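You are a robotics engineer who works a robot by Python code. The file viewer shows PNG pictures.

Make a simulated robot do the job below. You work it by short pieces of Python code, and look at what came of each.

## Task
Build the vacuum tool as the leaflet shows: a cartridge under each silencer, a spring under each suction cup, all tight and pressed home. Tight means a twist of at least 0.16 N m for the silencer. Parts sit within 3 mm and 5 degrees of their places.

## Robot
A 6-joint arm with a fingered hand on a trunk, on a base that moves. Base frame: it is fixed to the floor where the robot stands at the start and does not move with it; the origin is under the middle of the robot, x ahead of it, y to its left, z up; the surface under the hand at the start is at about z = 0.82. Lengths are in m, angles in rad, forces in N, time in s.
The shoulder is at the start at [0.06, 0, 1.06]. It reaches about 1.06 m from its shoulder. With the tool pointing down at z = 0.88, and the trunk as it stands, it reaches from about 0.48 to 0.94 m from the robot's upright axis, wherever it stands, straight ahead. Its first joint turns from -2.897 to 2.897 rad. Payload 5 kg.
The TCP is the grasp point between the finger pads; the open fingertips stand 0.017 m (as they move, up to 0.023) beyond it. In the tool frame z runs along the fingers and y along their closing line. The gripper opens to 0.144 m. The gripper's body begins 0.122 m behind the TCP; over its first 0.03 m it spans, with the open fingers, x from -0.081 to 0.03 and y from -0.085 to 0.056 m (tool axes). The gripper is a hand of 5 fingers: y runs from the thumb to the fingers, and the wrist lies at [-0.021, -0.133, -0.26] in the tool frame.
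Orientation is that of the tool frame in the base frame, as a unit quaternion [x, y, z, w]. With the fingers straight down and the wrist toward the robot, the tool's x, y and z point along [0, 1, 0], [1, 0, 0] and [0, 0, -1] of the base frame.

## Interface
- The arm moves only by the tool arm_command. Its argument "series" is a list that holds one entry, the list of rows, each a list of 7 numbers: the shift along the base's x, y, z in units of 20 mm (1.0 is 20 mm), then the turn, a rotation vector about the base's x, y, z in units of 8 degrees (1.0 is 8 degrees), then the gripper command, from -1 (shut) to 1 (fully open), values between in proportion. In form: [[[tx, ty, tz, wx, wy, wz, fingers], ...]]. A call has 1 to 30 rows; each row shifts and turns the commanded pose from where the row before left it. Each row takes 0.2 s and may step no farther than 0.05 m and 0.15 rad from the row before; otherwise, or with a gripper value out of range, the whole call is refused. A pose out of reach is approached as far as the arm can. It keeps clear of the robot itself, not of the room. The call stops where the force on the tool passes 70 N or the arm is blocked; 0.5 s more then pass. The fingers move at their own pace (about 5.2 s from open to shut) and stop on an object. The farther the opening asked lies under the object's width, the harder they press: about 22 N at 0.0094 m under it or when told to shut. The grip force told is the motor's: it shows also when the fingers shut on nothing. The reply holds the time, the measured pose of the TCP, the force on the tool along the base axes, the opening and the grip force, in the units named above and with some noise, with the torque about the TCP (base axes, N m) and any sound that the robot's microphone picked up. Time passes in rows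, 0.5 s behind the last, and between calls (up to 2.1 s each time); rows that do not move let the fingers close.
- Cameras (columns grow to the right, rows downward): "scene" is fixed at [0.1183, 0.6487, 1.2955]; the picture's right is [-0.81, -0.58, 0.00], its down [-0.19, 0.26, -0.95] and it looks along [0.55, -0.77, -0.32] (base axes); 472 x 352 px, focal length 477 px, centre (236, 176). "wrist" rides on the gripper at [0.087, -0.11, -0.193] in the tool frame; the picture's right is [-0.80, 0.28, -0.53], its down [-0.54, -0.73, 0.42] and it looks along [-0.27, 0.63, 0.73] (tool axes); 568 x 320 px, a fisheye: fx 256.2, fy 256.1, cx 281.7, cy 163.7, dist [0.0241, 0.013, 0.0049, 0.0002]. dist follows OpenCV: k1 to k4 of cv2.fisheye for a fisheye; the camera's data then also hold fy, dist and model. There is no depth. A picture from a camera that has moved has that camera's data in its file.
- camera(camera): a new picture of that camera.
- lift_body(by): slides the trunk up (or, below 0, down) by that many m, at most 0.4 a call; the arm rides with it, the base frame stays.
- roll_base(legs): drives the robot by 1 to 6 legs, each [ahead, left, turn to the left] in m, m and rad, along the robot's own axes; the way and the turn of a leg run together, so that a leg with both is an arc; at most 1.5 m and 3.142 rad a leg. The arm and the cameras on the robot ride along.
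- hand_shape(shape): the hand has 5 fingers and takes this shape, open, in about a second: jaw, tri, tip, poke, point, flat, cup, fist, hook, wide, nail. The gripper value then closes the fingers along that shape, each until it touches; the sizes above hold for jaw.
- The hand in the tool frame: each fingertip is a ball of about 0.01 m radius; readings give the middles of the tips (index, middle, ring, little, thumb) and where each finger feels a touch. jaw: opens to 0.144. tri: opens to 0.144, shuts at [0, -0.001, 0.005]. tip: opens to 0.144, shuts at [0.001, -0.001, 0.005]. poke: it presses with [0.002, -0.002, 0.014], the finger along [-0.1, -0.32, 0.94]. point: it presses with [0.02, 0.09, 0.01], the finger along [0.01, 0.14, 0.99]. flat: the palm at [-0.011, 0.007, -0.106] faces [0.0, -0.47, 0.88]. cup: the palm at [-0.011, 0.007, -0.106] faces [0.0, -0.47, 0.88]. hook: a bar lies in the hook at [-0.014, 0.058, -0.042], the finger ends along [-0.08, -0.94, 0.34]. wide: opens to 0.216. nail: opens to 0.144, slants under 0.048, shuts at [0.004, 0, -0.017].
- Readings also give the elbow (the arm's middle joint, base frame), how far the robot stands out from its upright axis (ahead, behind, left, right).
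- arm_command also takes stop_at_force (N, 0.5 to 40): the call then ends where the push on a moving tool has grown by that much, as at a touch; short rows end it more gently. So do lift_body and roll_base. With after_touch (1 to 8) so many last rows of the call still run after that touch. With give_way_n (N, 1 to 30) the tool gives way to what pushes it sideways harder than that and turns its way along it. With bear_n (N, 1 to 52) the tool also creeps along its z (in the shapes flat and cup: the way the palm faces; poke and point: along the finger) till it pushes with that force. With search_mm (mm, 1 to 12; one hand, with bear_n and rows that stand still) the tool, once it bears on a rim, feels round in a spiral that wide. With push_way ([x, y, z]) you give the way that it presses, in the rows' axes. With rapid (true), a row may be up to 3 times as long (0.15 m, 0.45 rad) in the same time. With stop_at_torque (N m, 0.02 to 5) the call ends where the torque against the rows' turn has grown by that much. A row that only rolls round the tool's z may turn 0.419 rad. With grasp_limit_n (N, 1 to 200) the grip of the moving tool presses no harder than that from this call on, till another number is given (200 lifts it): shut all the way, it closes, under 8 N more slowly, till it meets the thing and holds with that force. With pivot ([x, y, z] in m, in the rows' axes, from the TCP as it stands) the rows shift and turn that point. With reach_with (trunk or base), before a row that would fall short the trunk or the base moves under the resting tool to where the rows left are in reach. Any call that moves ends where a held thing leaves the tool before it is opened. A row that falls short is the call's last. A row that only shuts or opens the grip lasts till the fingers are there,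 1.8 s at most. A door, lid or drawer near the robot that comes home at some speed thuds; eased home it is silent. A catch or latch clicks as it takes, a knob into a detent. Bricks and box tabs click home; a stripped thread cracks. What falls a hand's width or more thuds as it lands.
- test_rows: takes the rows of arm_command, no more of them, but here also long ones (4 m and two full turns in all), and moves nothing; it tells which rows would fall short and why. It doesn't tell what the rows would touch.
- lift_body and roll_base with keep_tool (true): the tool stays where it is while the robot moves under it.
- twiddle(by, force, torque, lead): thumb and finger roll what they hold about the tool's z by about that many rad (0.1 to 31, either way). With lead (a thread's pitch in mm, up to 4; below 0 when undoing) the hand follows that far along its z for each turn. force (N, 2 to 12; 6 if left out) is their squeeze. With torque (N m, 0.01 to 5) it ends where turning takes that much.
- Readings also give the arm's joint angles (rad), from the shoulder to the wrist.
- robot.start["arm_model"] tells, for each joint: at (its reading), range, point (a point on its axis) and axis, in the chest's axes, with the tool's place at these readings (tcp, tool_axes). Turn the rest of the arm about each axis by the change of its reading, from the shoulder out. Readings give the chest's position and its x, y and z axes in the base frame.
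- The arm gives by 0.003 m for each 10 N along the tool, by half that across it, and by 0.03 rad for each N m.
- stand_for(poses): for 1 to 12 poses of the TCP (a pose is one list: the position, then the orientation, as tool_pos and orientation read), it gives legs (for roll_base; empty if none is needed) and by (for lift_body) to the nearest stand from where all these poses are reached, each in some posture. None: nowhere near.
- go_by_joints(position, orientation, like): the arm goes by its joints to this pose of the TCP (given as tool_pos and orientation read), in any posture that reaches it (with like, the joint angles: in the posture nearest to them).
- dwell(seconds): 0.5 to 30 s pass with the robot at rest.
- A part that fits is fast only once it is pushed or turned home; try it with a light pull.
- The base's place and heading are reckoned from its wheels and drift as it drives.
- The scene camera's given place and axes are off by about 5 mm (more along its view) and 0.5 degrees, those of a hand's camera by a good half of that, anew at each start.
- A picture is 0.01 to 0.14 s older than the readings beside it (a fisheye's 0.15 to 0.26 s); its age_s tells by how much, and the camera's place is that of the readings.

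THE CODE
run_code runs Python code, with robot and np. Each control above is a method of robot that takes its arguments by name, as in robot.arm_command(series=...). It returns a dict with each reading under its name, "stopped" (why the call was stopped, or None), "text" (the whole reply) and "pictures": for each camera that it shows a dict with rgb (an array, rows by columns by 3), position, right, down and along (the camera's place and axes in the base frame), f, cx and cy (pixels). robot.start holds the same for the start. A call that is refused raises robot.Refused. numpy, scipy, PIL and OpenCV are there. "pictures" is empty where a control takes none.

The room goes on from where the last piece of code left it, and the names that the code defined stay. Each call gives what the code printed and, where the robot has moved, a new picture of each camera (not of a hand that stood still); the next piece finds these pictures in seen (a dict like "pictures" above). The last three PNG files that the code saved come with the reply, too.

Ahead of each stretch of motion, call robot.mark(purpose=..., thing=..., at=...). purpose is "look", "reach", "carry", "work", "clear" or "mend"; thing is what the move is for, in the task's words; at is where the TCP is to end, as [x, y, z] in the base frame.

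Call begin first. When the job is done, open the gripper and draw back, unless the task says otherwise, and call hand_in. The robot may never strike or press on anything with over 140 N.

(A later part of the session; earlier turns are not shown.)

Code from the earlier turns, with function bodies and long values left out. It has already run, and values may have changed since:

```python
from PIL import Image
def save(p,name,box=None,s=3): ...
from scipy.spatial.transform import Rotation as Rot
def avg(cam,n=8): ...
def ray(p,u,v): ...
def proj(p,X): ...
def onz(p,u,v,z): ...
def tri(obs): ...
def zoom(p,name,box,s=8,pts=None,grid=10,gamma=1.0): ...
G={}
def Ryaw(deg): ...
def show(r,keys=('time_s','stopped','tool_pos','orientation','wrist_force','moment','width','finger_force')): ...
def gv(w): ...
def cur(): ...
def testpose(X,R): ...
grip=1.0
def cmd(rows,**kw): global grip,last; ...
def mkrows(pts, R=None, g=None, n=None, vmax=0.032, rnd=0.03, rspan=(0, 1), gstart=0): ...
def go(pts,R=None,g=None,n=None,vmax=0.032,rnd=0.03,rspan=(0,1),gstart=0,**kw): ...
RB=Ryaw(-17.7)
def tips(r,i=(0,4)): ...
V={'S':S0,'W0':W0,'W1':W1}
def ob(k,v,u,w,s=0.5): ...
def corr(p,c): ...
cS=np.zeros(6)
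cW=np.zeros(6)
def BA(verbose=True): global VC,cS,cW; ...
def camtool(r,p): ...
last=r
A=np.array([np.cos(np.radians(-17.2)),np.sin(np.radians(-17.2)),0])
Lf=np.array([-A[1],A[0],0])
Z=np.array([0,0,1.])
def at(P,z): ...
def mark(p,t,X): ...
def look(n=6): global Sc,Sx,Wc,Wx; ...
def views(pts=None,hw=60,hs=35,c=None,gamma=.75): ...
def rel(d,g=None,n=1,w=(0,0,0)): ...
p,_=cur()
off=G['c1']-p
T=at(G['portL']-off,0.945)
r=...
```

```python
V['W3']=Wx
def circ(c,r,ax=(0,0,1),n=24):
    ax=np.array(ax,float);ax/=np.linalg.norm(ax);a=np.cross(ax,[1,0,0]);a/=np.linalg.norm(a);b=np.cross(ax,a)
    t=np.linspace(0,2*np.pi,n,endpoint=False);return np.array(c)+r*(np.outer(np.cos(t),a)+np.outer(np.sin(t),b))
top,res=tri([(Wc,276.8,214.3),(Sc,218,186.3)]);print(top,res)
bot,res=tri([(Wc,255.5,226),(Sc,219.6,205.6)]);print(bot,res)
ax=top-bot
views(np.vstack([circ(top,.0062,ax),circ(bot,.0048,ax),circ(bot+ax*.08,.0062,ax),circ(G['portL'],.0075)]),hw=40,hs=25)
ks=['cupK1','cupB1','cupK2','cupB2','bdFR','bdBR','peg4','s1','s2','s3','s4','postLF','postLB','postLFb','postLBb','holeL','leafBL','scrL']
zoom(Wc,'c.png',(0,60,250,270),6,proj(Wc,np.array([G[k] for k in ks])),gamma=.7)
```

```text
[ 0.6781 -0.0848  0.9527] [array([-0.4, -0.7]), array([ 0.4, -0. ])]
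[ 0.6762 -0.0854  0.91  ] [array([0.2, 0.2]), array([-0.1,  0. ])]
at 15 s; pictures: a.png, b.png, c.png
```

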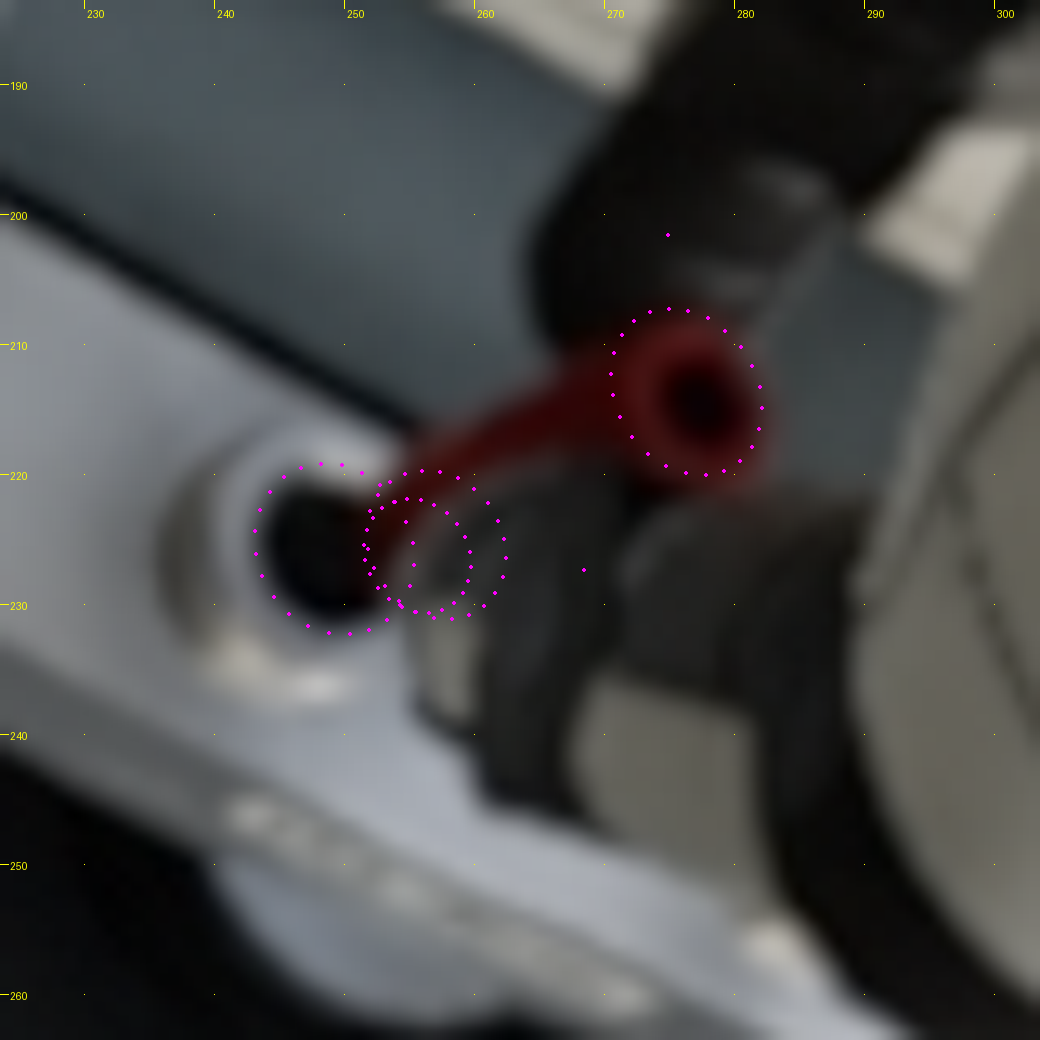

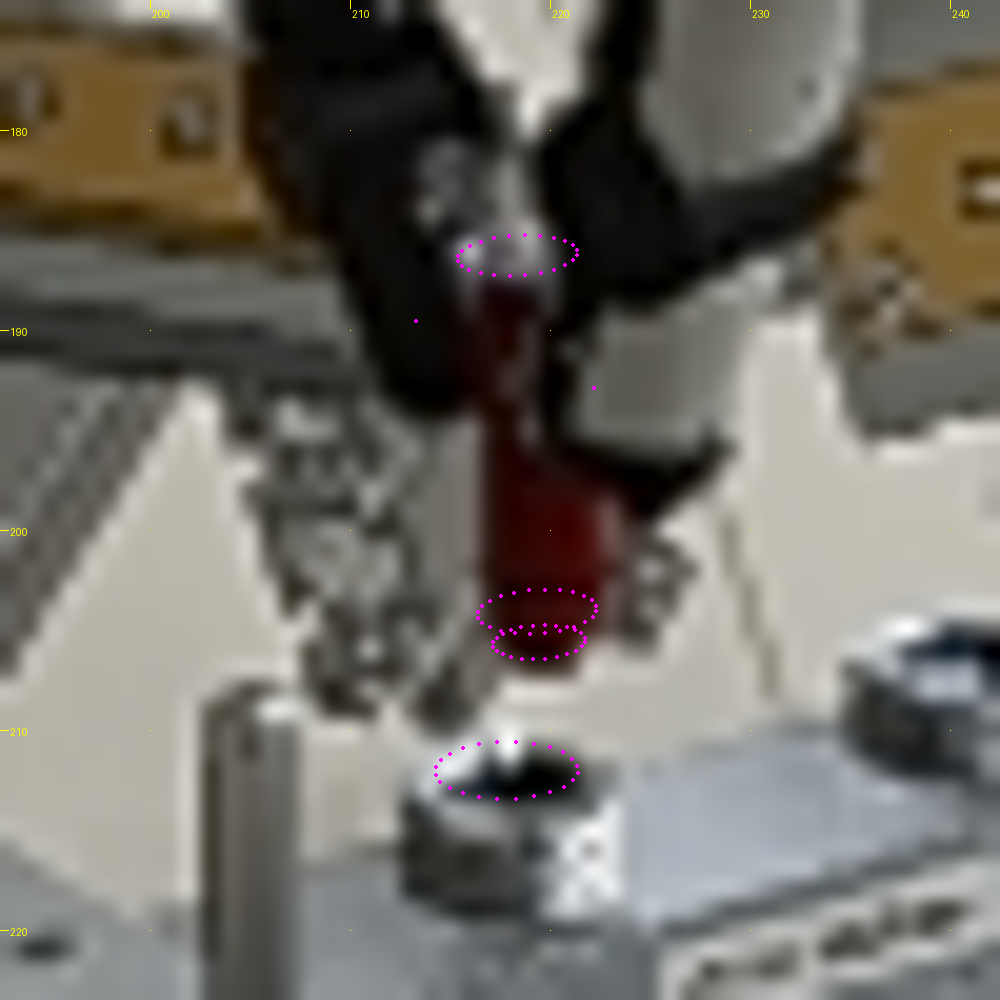

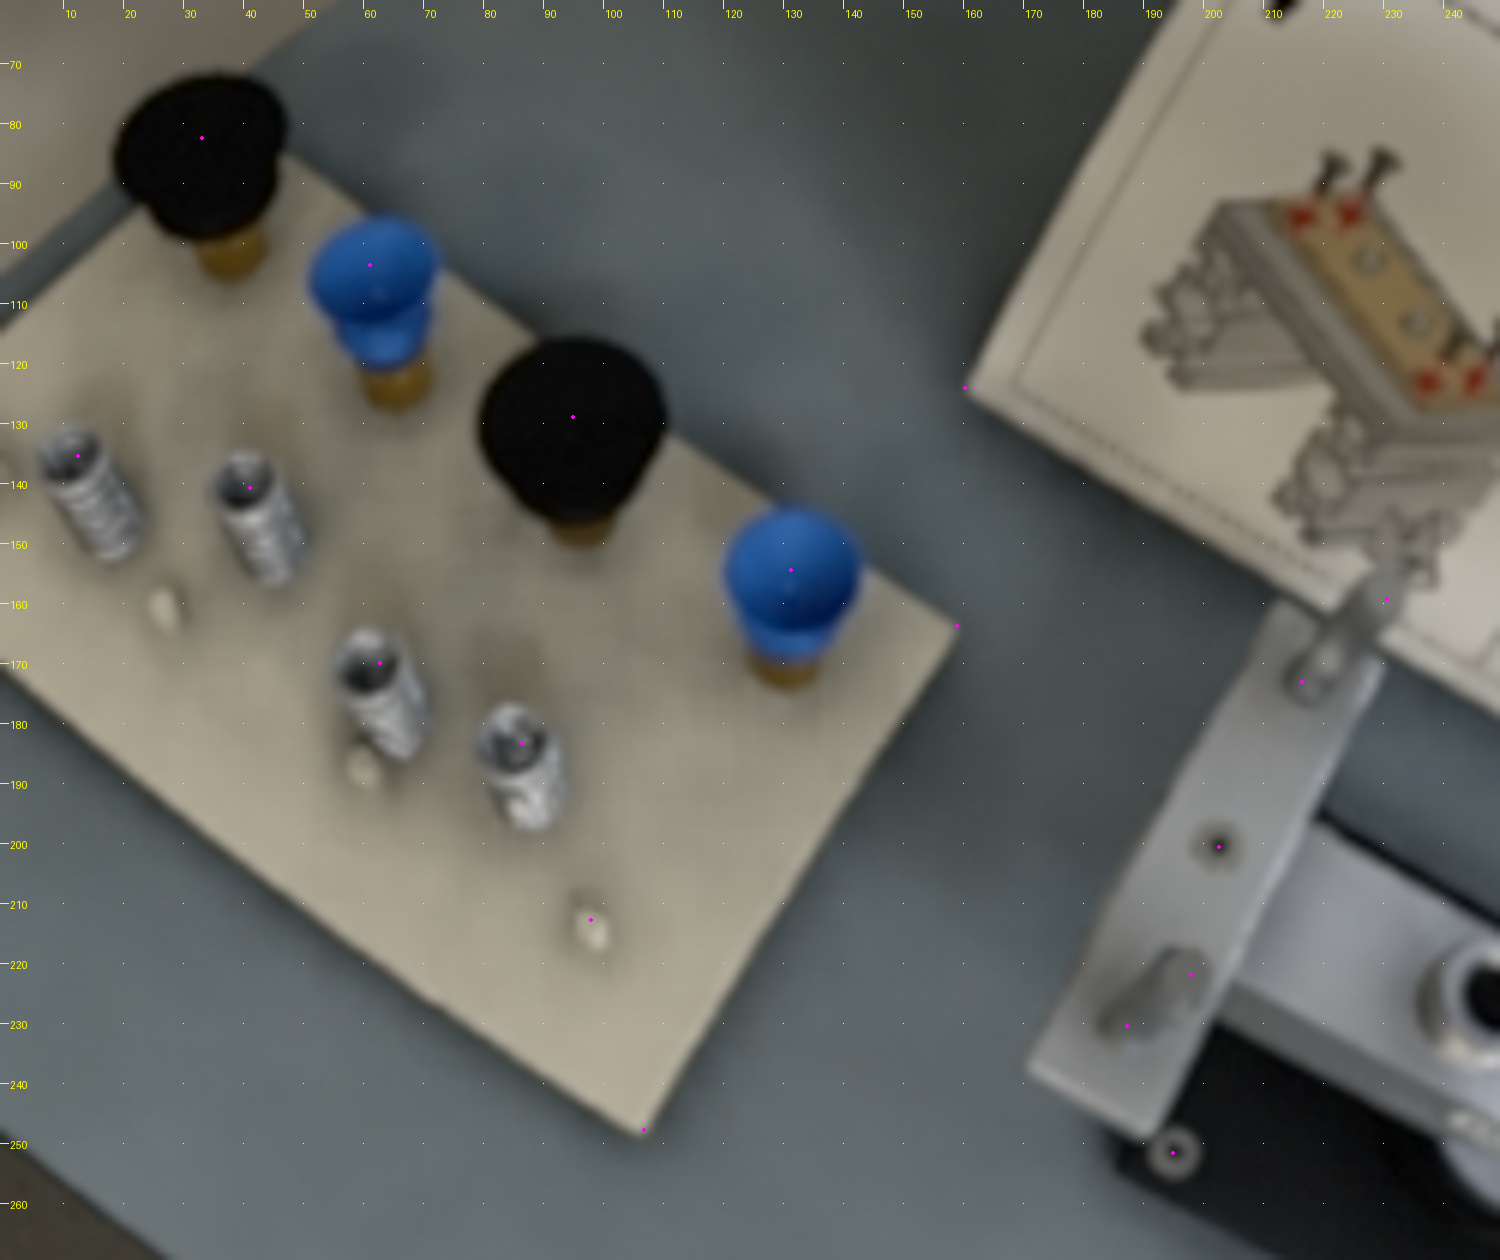

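```python
for k,(u,v) in {'cupB1':(61.8,104.2),'cupB2':(131.3,154.3),'cupK2':(94.8,129),'cupK1':(32.8,83.2),'s1':(11.3,135.3),'s2':(40.3,140),'s3':(60.7,170),'s4':(84.7,182.8),'bdFR':(106.5,248.8),'bdBR':(159.5,163.7),'leafBL':(160,124.3),'holeL':(202.3,200.4),'scrL':(195.1,251.5),'postLF':(196.8,222),'postLB':(230,158.8),'postLFb':(186.8,230),'postLBb':(217.5,172.7),'portL':(249,225.5)}.items(): ob(k,'W3',u,v,0.6)
def totool(X): p,R=cur();return R.inv().apply(np.array(X)-p)
def fromtool(x): p,R=cur();return R.apply(x)+p
def upright(top,bot,frac=1.):
    a=(top-bot)/np.linalg.norm(top-bot);c=np.cross(a,Z);return Rot.from_rotvec(c*frac)*cur()[1]
top=np.array([.6780,-.0851,.9523]);bot=np.array([.6760,-.0854,.9087])
hb=totool(bot);ht=totool(top);Rn=upright(top,bot)
T=at(G['portL'],0.899)-Rn.apply(hb)
mark('carry','cartridge',T-[0,0,.025])
r=go([T+[0,0,.004],T],Rn,n=3);e=G['portL']-fromtool(hb);print(fromtool(hb),fromtool(ht),e)
e[2]=0
if np.linalg.norm(e)<0.0012: e*=0
r=cmd(rel(e*.6+[0,0,-.002])+rel([0,0,-.033],n=11),stop_at_force=5);print(r['text']);print(fromtool(hb),fromtool(ht))
look();views([G['portL'],fromtool(ht)],hw=45,hs=25)
```

```text
{'time_s': 16.4, 'stopped': None, 'tool_pos': [0.684, -0.0873, 0.9349], 'orientation': [0.807, 0.59, 0.021, 0.01], 'wrist_force': [0.7, -0.3, 1.0], 'moment': [-0.02, 0.0, 0.0], 'width': 0.0111, 'finger_force': 14.2}
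[ 0.6814 -0.0849  0.8984] [ 0.6812 -0.0849  0.9421] [-0.0011 -0.0002 -0.0039]
time_s: 19.5
tool_pos: [0.6827, -0.0867, 0.9054]
orientation: [0.807, 0.59, 0.021, 0.009]
wrist_force: [-0.8, 1.9, 1.4]
moment: [0.02, 0.06, -0.03]
width: 0.0111
finger_force: 14.2
shape: tip
fingertips: [[0.0022, 0.0142, 0.0054], [-0.0116, -0.003, -0.0826], [-0.0356, -0.0063, -0.0925], [-0.0529, -0.008, -0.0996], [-0.0002, -0.0135, 0.0041]]
touch: [[0.0, 0.0077, 0.0051], -, -, -, [-0.0006, -0.0076, 0.0047]]
joint angles: [0.143, 0.291, 0.0, 1.96, -0.466, 0.262, 0.464]
elbow: [0.1973, -0.0217, 1.3876]
joints allow a turn about the tool's z of: [0.0, 0.0]
trunk travel left (down, up): [-0.469, 0.121]
robot x, y, heading: [-0.0023, 0.0012, 0.005]
stands out: [0.738, 0.319, 0.319, 0.319]
chest position: [0.0007, 0.0013, 1.0609]
chest axes: [[1.0, 0.0, -0.001], [0.0, 1.0, -0.0003], [0.001, 0.0003, 1.0]]
stopped in row 12: the force on the tool changed by as much as was asked; the commanded pose now lies on the row's line, as far along as the tool got
[ 0.6801 -0.0842  0.8689] [ 0.6799 -0.0843  0.9126]
at 20 s; pictures: scene, wrist, a.png, b.png
```

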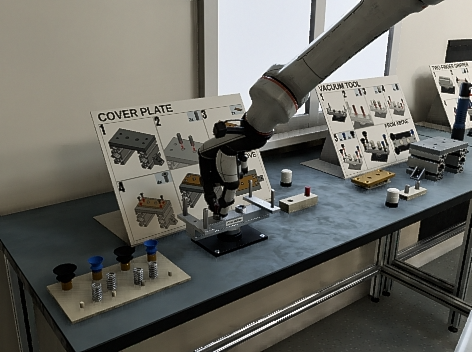

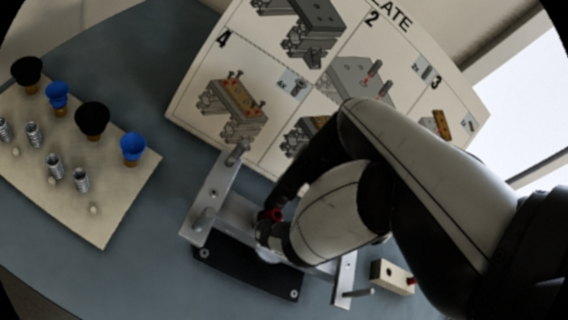

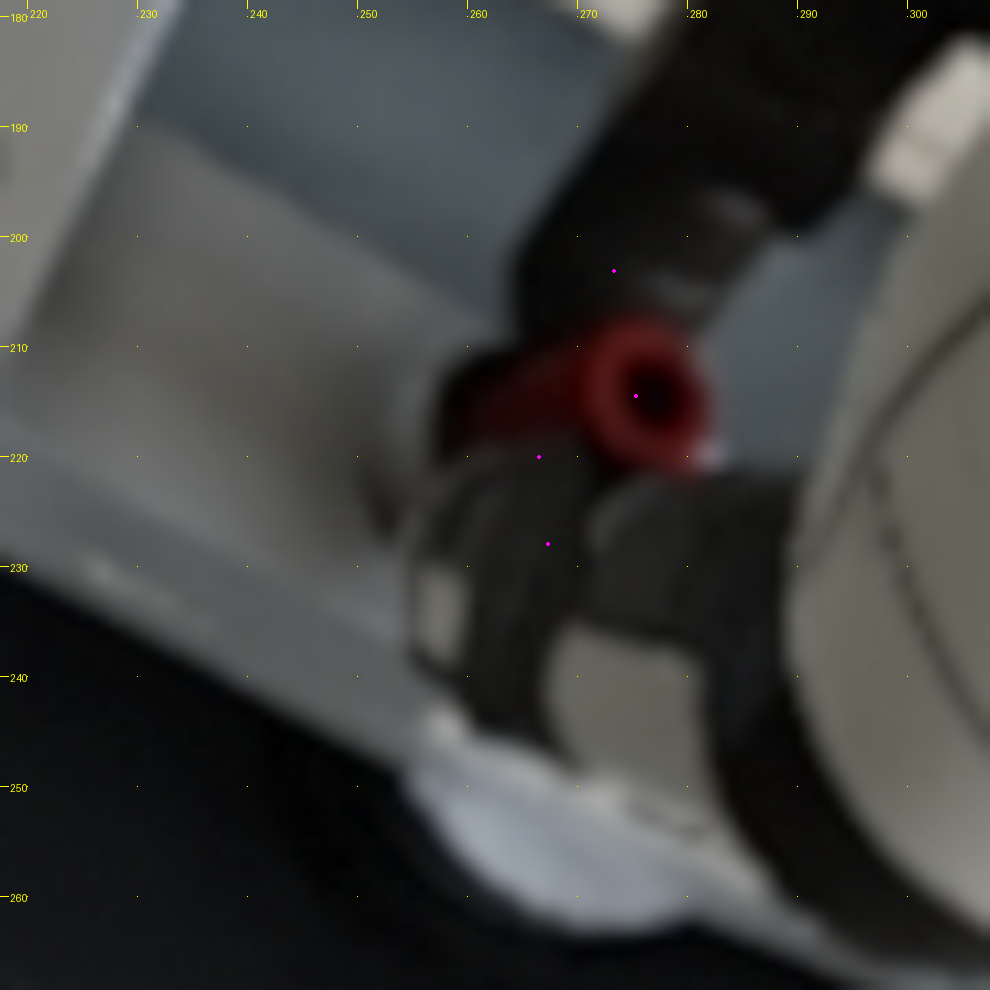

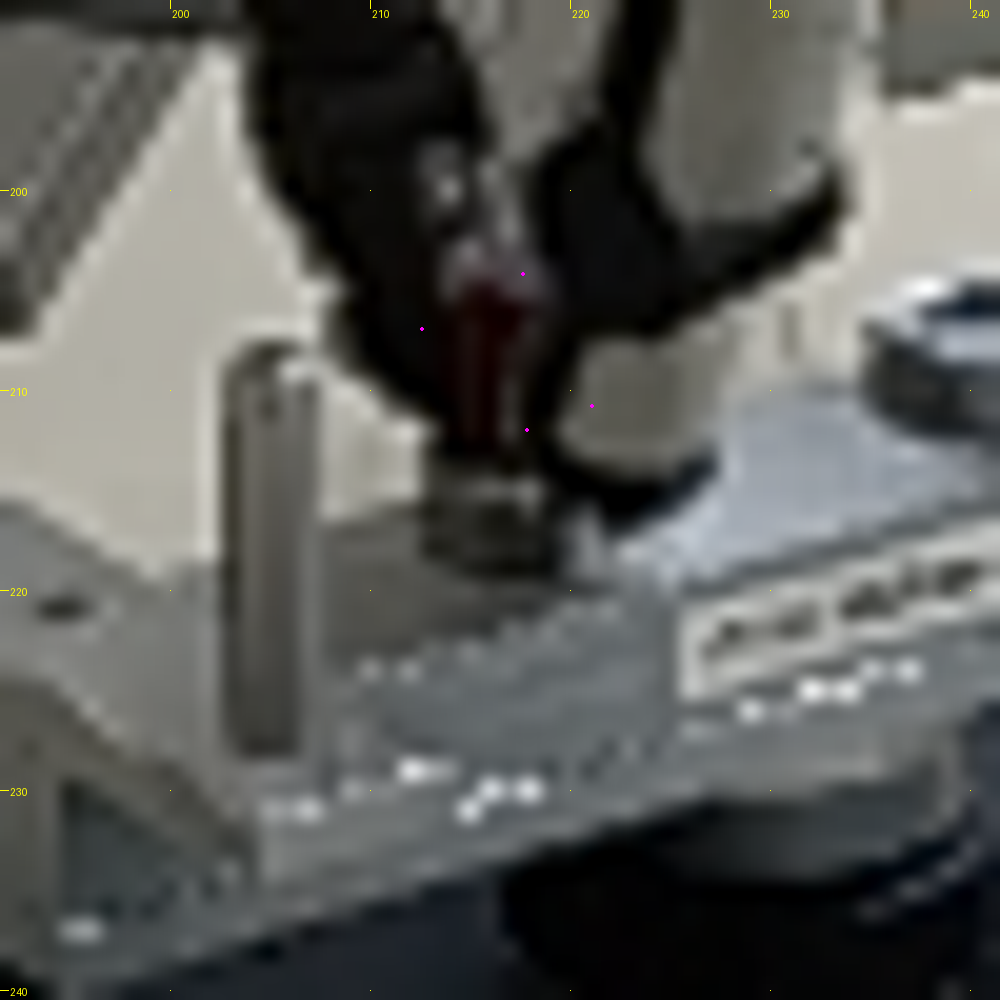

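```python
V['W4']=Wx
p,_=cur();mark('clear','cartridge',at(p,.935))
r=cmd(rel([0,0,.0005],gv(.022))+rel([0,0,0],gv(.022))+rel([0,0,.004],gv(.022))+rel([0,0,.020],gv(.022),2)+rel([0,0,.005],gv(.022)));print(r['text'])
look();views([G['portL'],at(G['portL'],.9126)],hw=45,hs=25)
```

```text
time_s: 22.0
tool_pos: [0.6833, -0.086, 0.9345]
orientation: [0.807, 0.59, 0.021, 0.01]
wrist_force: [0.0, -0.1, 0.5]
moment: [-0.02, 0.01, 0.02]
width: 0.0222
finger_force: 0.2
shape: tip
fingertips: [[0.0015, 0.0211, 0.0063], [-0.0121, -0.0046, -0.0673], [-0.0348, -0.01, -0.0779], [-0.0507, -0.0124, -0.0884], [0.0, -0.0218, 0.0039]]
joint angles: [0.143, 0.248, 0.0, 1.939, -0.4, 0.332, 0.361]
elbow: [0.1837, -0.0184, 1.3959]
joints allow a turn about the tool's z of: [0.0, 0.0]
trunk travel left (down, up): [-0.469, 0.121]
robot x, y, heading: [-0.0023, 0.0012, 0.005]
stands out: [0.742, 0.319, 0.319, 0.319]
chest position: [0.0009, 0.0012, 1.0609]
chest axes: [[1.0, 0.0, -0.0011], [0.0, 1.0, -0.0002], [0.0011, 0.0002, 1.0]]
at 22 s; pictures: scene, wrist, a.png, b.png
```

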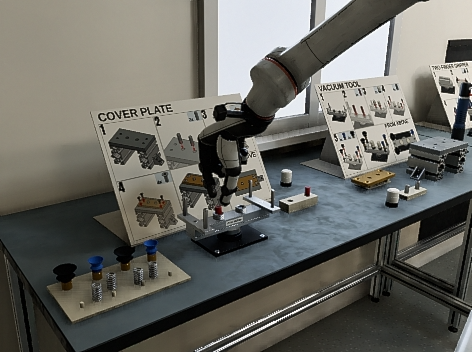

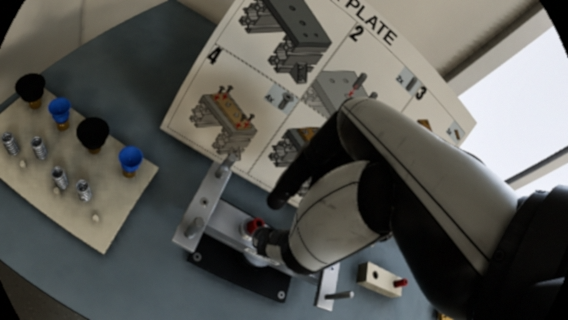

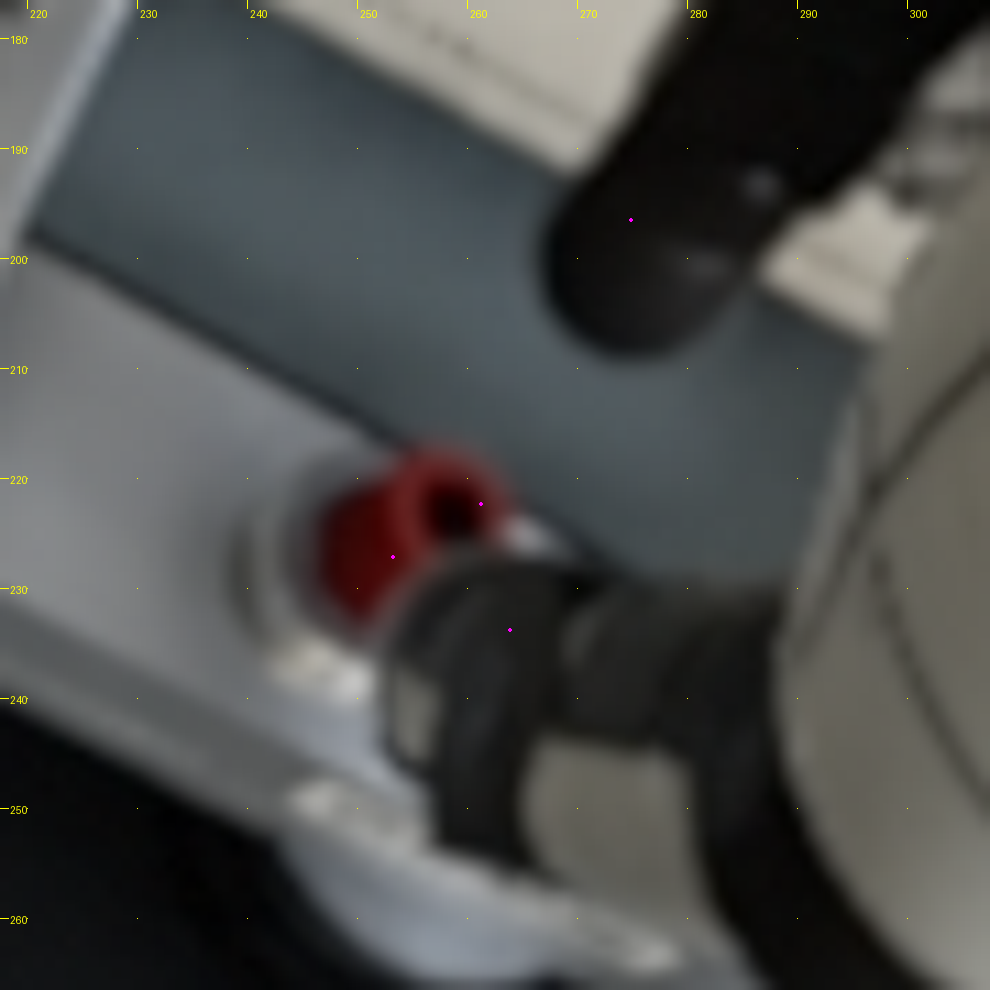

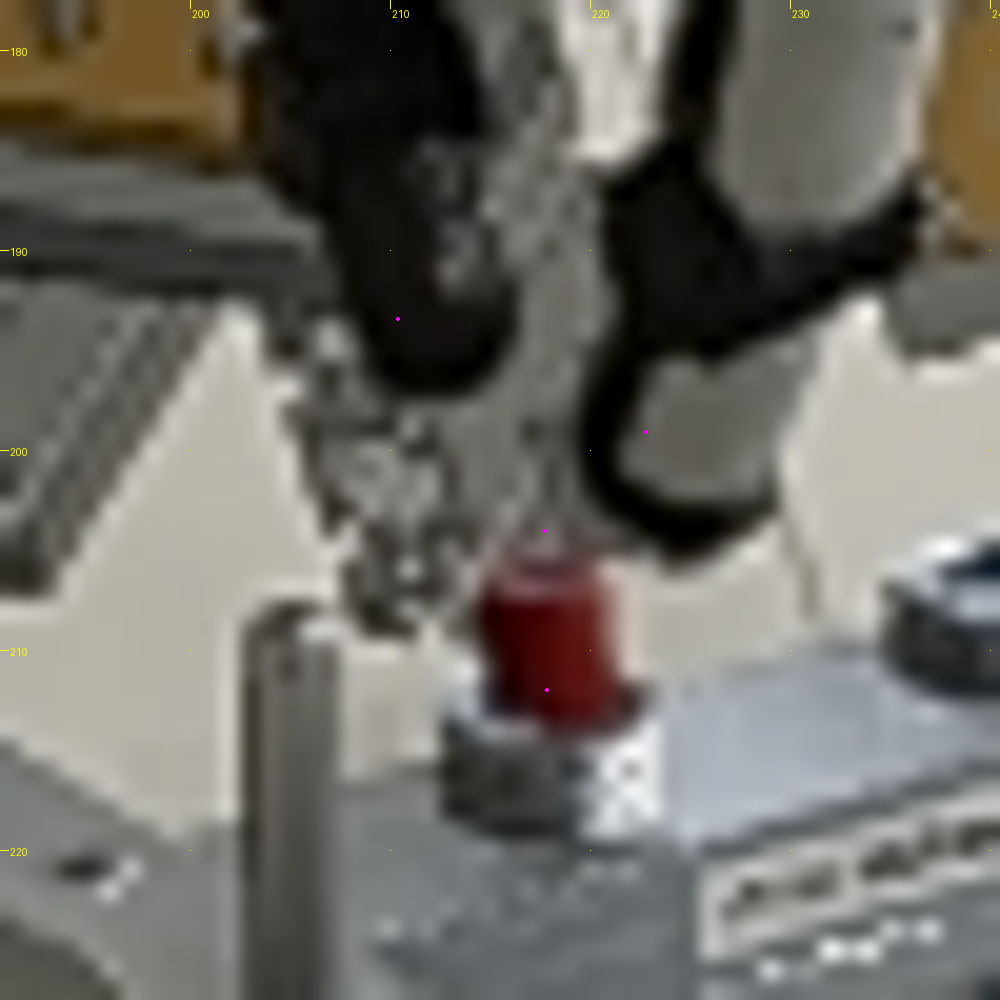

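```python
V['W5']=Wx
print(tri([(Wc,258.2,222.8),(Sc,217.8,205.8)]))
T=at(G['portL'],.929)+0.001*A-0.001*Lf
mark('work','cartridge',at(T,.921))
r=cmd(mkrows([T],RB,-1,n=3)+rel([0,0,0],-1),grasp_limit_n=20);show(r)
r=cmd(rel([0,0,-.020],n=10),stop_at_force=20);print(r['text'])
```

```text
(array([ 0.68  , -0.0838,  0.9092]), [array([0.3, 0.5]), array([-0.3, -0. ])])
{'time_s': 23.3, 'stopped': None, 'tool_pos': [0.6817, -0.0891, 0.9277], 'orientation': [0.807, 0.59, -0.001, 0.0], 'wrist_force': [-0.5, 0.2, 0.1], 'moment': [0.02, 0.04, 0.01], 'width': 0.0001, 'finger_force': 14.9}
time_s: 25.8
tool_pos: [0.6828, -0.088, 0.9206]
orientation: [0.807, 0.59, 0.005, 0.006]
wrist_force: [0.6, -1.5, 17.3]
moment: [0.03, -0.13, 0.01]
width: 0.0015
finger_force: 3.3
shape: tip
fingertips: [[0.0021, 0.0061, 0.0049], [-0.0121, -0.0045, -0.0758], [-0.0361, -0.0078, -0.0866], [-0.0526, -0.0103, -0.0955], [0.0002, -0.0115, 0.0044]]
touch: [[0.0021, 0.0044, 0.0118], -, -, -, -]
joint angles: [0.138, 0.284, 0.0, 1.92, -0.442, 0.349, 0.386]
elbow: [0.1958, -0.0158, 1.3898]
joints allow a turn about the tool's z of: [0.0, 0.0]
trunk travel left (down, up): [-0.469, 0.121]
robot x, y, heading: [-0.0023, 0.0012, 0.005]
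stands out: [0.744, 0.319, 0.319, 0.319]
chest position: [0.0003, 0.0, 1.0605]
chest axes: [[1.0, -0.0001, -0.0001], [0.0001, 1.0, -0.0002], [0.0001, 0.0002, 1.0]]
at 26 s; pictures: scene, wrist
```

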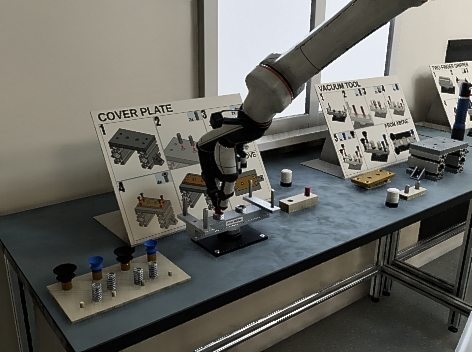

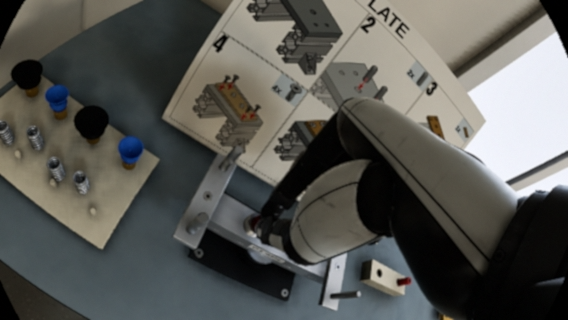

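```python
def multi(items,name,hw=20,s=10,gamma=.75,cols=3):
    ims=[]
    for p,c,pts in items:
        u,v=np.round(proj(p,c)).astype(int)
        zoom(p,'_t.png',(u-hw,v-hw,u+hw,v+hw),s,proj(p,np.array(pts)) if pts is not None else None,gamma=gamma);ims.append(Image.open('_t.png').copy())
    import os;os.remove('_t.png')
    w=ims[0].width;rows=(len(ims)+cols-1)//cols;M=Image.new('RGB',(w*min(cols,len(ims)),w*rows))
    for i,im in enumerate(ims):M.paste(im,(i%cols*w,i//cols*w))
    M.save(name)
BA(['c2','portL','portR','s1','s2','s3','s4','postLF','postLB'])
multi([(VC[v],G['c2'],[G['c2'],at(G['c2'],.845)]) for v in('W3','W4','W5')]+[(VC[v],G['postRF'],[G['postRF'],G['postRFb'],G['barRFi'],G['barRFo']]) for v in('W3','W4','W5')],'a.png',hw=22)
```

```text
cost 35.09129793023768 172 cS [ 0.0013  0.0014  0.0012 -0.0035  0.0046 -0.0031] cW [ 0.0037  0.0009 -0.0079 -0.001   0.0048  0.0031] sd [0.0013 0.0012 0.0029 0.0021 0.0022 0.0026]
portL [ 0.6803 -0.0846  0.8948] S(-0.2,-0.2) W0(-0.3,-0.1) W1(0.1,0.1) W3(0.1,-0.0)
portR [ 0.663  -0.1417  0.8941] S(-0.2,-0.3) W0(-0.1,-0.2) W1(0.1,-0.1) W2(-0.1,0.2)
postLF [ 0.6609 -0.0184  0.9308] S(-0.4,-0.2) W0(-0.5,0.4) W3(0.1,-0.0)
postLB [ 0.7327 -0.0407  0.931 ] S(-0.2,0.1) W0(-0.0,-0.3) W1(-0.0,0.1) W3(0.2,0.0)
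c2 [ 0.6311 -0.3984  0.8686] S(0.0,0.0) W0(0.0,-0.0)
s1 [0.7147 0.2096 0.8572] S(-0.1,-0.0) W0(-0.3,-0.3) W3(0.1,0.0)
s2 [0.7213 0.1722 0.8571] S(-0.4,-0.2) W0(-0.1,-0.3) W3(0.1,0.2)
s3 [0.6958 0.1327 0.8573] S(-0.3,-0.1) W0(-0.7,-0.2) W3(0.2,0.1)
s4 [0.6904 0.1007 0.8576] S(-0.4,-0.1) W0(-0.6,-0.3) W3(0.2,0.1)
fix W1 [0.1 0.9]
fix W1 [ 1.4 -0.5]
fix S [ 0.2 -0.4]
fix S [-0.4 -0.1]
at 26 s; pictures: a.png
```

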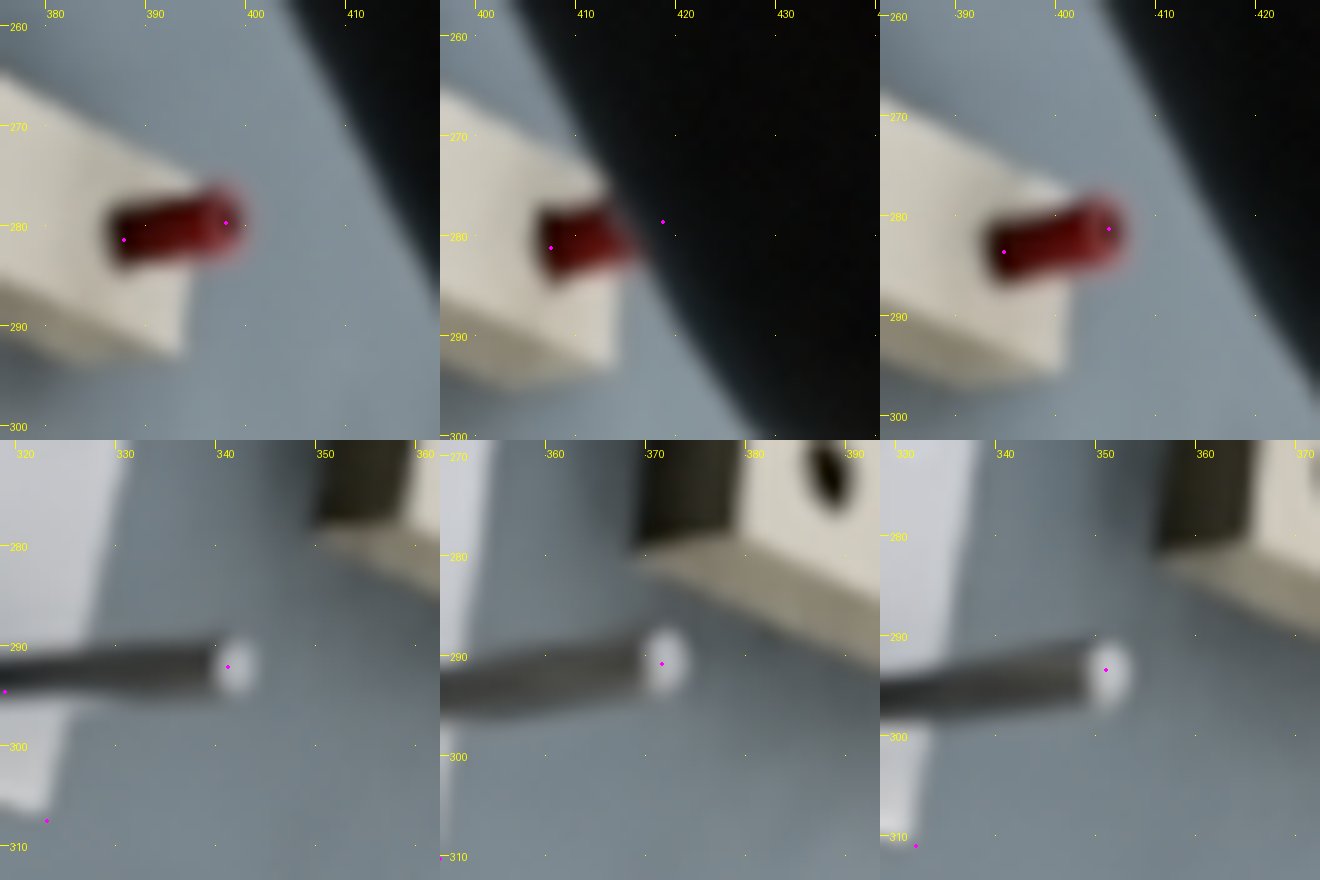

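```python
ob('c2','W3',397.8,279.5);ob('c2','W5',404.7,281.5);ob('postRF','W3',342,292.2);ob('postRF','W4',372,290.5);ob('postRF','W5',351.2,293.8)
PO=np.array([0.0007,-0.0003,0.0048]) # pinch middle in the tool frame
def settle(T,R=None,g=None,tol=.001):
    p,_=cur();e=T-p
    return e*0.75 if np.linalg.norm(e)>tol else e*0
T=at(G['c2'],0.8605)-RB.apply(PO);p,_=cur()
mark('reach','cartridge',T)
r=go([at(p,.985),at(T,.985),at(T,.905)],RB,gv(.028),rnd=.045,gstart=.05)
r=go([at(T,.88),T],RB,n=4);print(T,tips(r).mean(0))
```

```text
{'time_s': 31.2, 'stopped': None, 'tool_pos': [0.6299, -0.3999, 0.8926], 'orientation': [0.808, 0.59, -0.007, -0.005], 'wrist_force': [0.3, 0.7, 0.0], 'moment': [-0.02, 0.01, 0.0], 'width': 0.0339, 'finger_force': 0.1}
{'time_s': 32.7, 'stopped': None, 'tool_pos': [0.631, -0.3981, 0.8661], 'orientation': [0.807, 0.59, 0.0, -0.003], 'wrist_force': [0.5, 0.2, -0.4], 'moment': [-0.03, 0.03, 0.01], 'width': 0.0355, 'finger_force': 0.0}
[ 0.6312 -0.3992  0.8653] [ 0.6316 -0.3937  0.861 ]
at 33 s; pictures: scene, wrist
```

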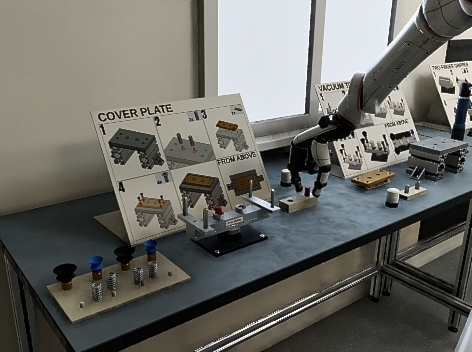

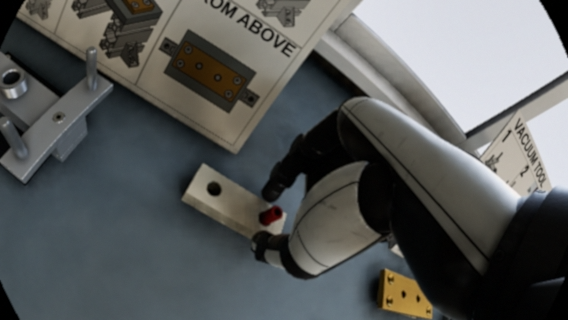

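```python
print(last['text']);look();views([G['c2'],at(G['c2'],.845)])
```

```text
time_s: 32.7
tool_pos: [0.631, -0.3981, 0.8661]
orientation: [0.807, 0.59, 0.0, -0.003]
wrist_force: [0.5, 0.2, -0.4]
moment: [-0.03, 0.03, 0.01]
width: 0.0355
finger_force: 0.0
shape: tip
fingertips: [[0.0091, 0.025, 0.0061], [-0.0201, -0.0062, -0.0672], [-0.0372, -0.0101, -0.0774], [-0.0516, -0.0113, -0.0877], [-0.0003, -0.0265, 0.0042]]
joint angles: [0.716, 0.567, 0.0, 1.634, 0.518, 0.478, -1.049]
elbow: [0.23, -0.1455, 1.3411]
joints allow a turn about the tool's z of: [0.0, -1.571]
trunk travel left (down, up): [-0.469, 0.121]
robot x, y, heading: [-0.0023, 0.0012, 0.005]
stands out: [0.696, 0.319, 0.319, 0.493]
chest position: [-0.0, -0.0013, 1.0596]
chest axes: [[1.0, 0.0, -0.001], [0.0, 1.0, 0.0008], [0.001, -0.0008, 1.0]]
at 37 s; pictures: a.png, b.png
```

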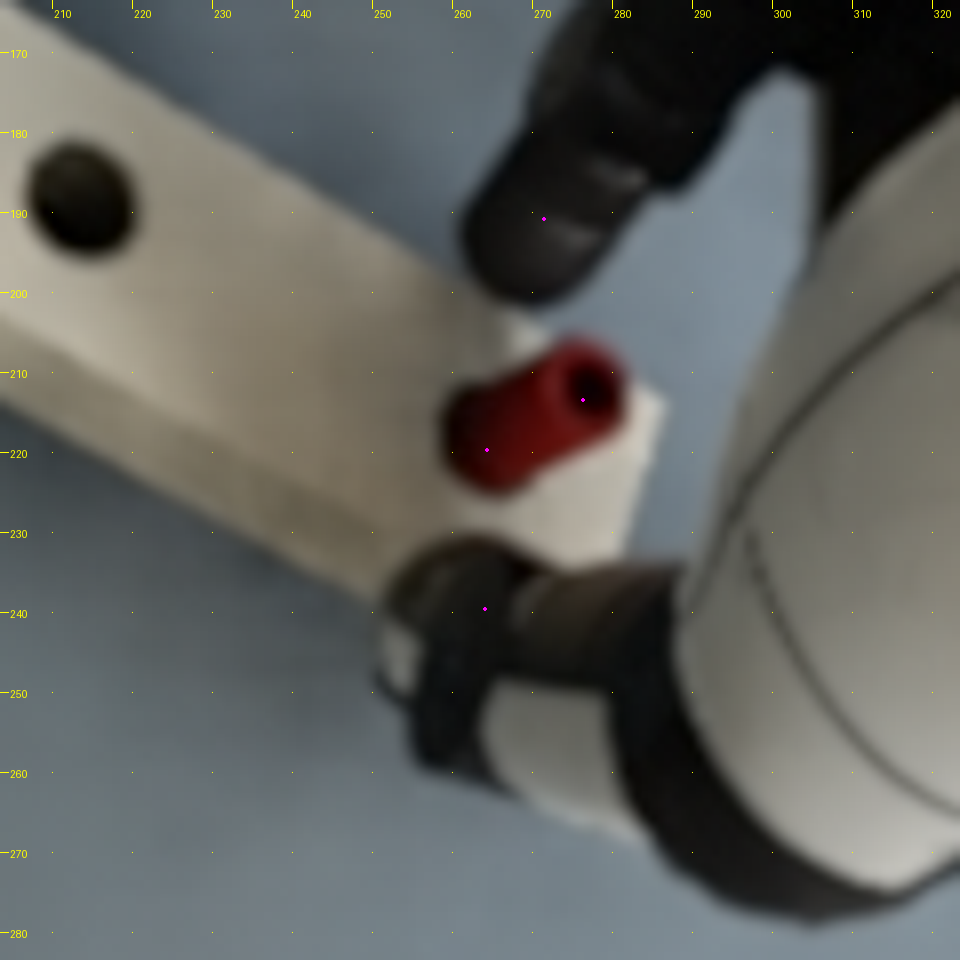

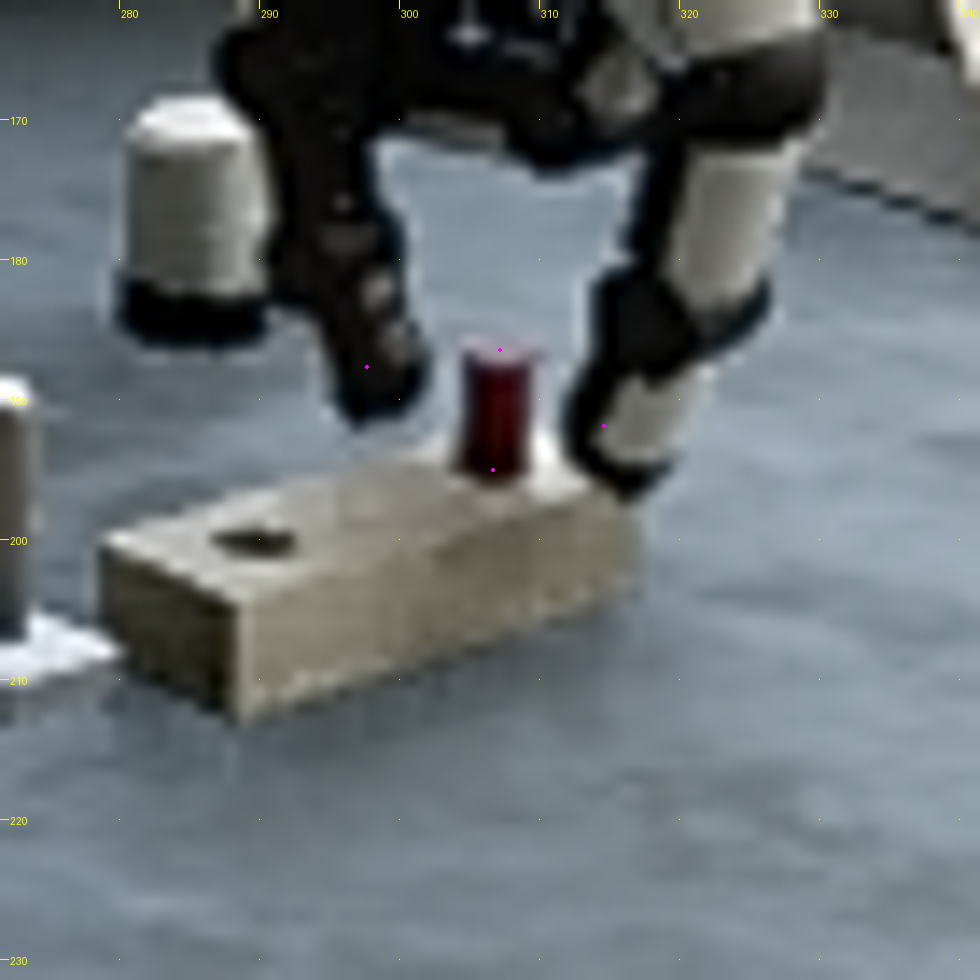

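```python
V['W6']=Wx;ob('c2','W6',276.2,212.6)
r=cmd(rel([.0005,-.0005,0],gv(.019))+rel([0,0,0],gv(.019)),grasp_limit_n=12);print(r['text'])
```

```text
time_s: 41.7
tool_pos: [0.6312, -0.3992, 0.8648]
orientation: [0.807, 0.59, 0.0, -0.003]
wrist_force: [1.2, 2.8, 0.8]
moment: [0.0, -0.04, 0.02]
width: 0.0265
finger_force: 11.7
shape: tip
fingertips: [[0.005, 0.0178, 0.0024], [-0.0133, -0.0051, -0.0826], [-0.0355, -0.0083, -0.0916], [-0.0529, -0.0075, -0.0991], [0.0007, -0.0093, 0.0005]]
touch: [[0.0003, 0.0119, 0.0028], -, -, -, [-0.0012, 0.0001, 0.002]]
joint angles: [0.714, 0.569, 0.0, 1.632, 0.518, 0.48, -1.049]
elbow: [0.2298, -0.1449, 1.3382]
joints allow a turn about the tool's z of: [0.0, -1.571]
trunk travel left (down, up): [-0.469, 0.121]
robot x, y, heading: [-0.0023, 0.0012, 0.005]
stands out: [0.695, 0.319, 0.319, 0.493]
chest position: [-0.0, -0.0011, 1.0596]
chest axes: [[1.0, 0.0002, -0.0011], [-0.0002, 1.0, 0.0006], [0.0011, -0.0006, 1.0]]
at 42 s; pictures: scene, wrist
```

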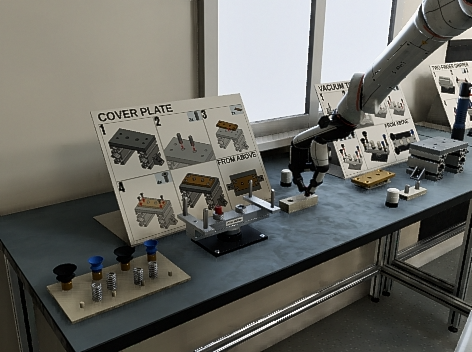

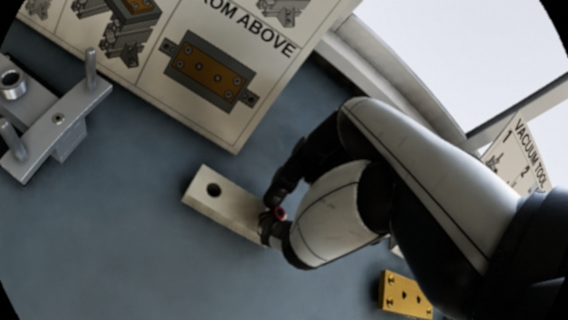

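```python
look();views([G['c2'],at(G['c2'],.845)])
multi([(VC['W4'],VC['W4']['position']+ray(VC['W4'],310,185)*.2,None),(VC['W2'],VC['W2']['position']+ray(VC['W2'],310,185)*.2,None),(Wc,Wc['position']+ray(Wc,310,185)*.2,None),(V['W6'],V['W6']['position']+ray(V['W6'],310,185)*.2,None)],'c.png',hw=75,s=4,gamma=.5,cols=2)
```

```text
at 42 s; pictures: a.png, b.png, c.png
```

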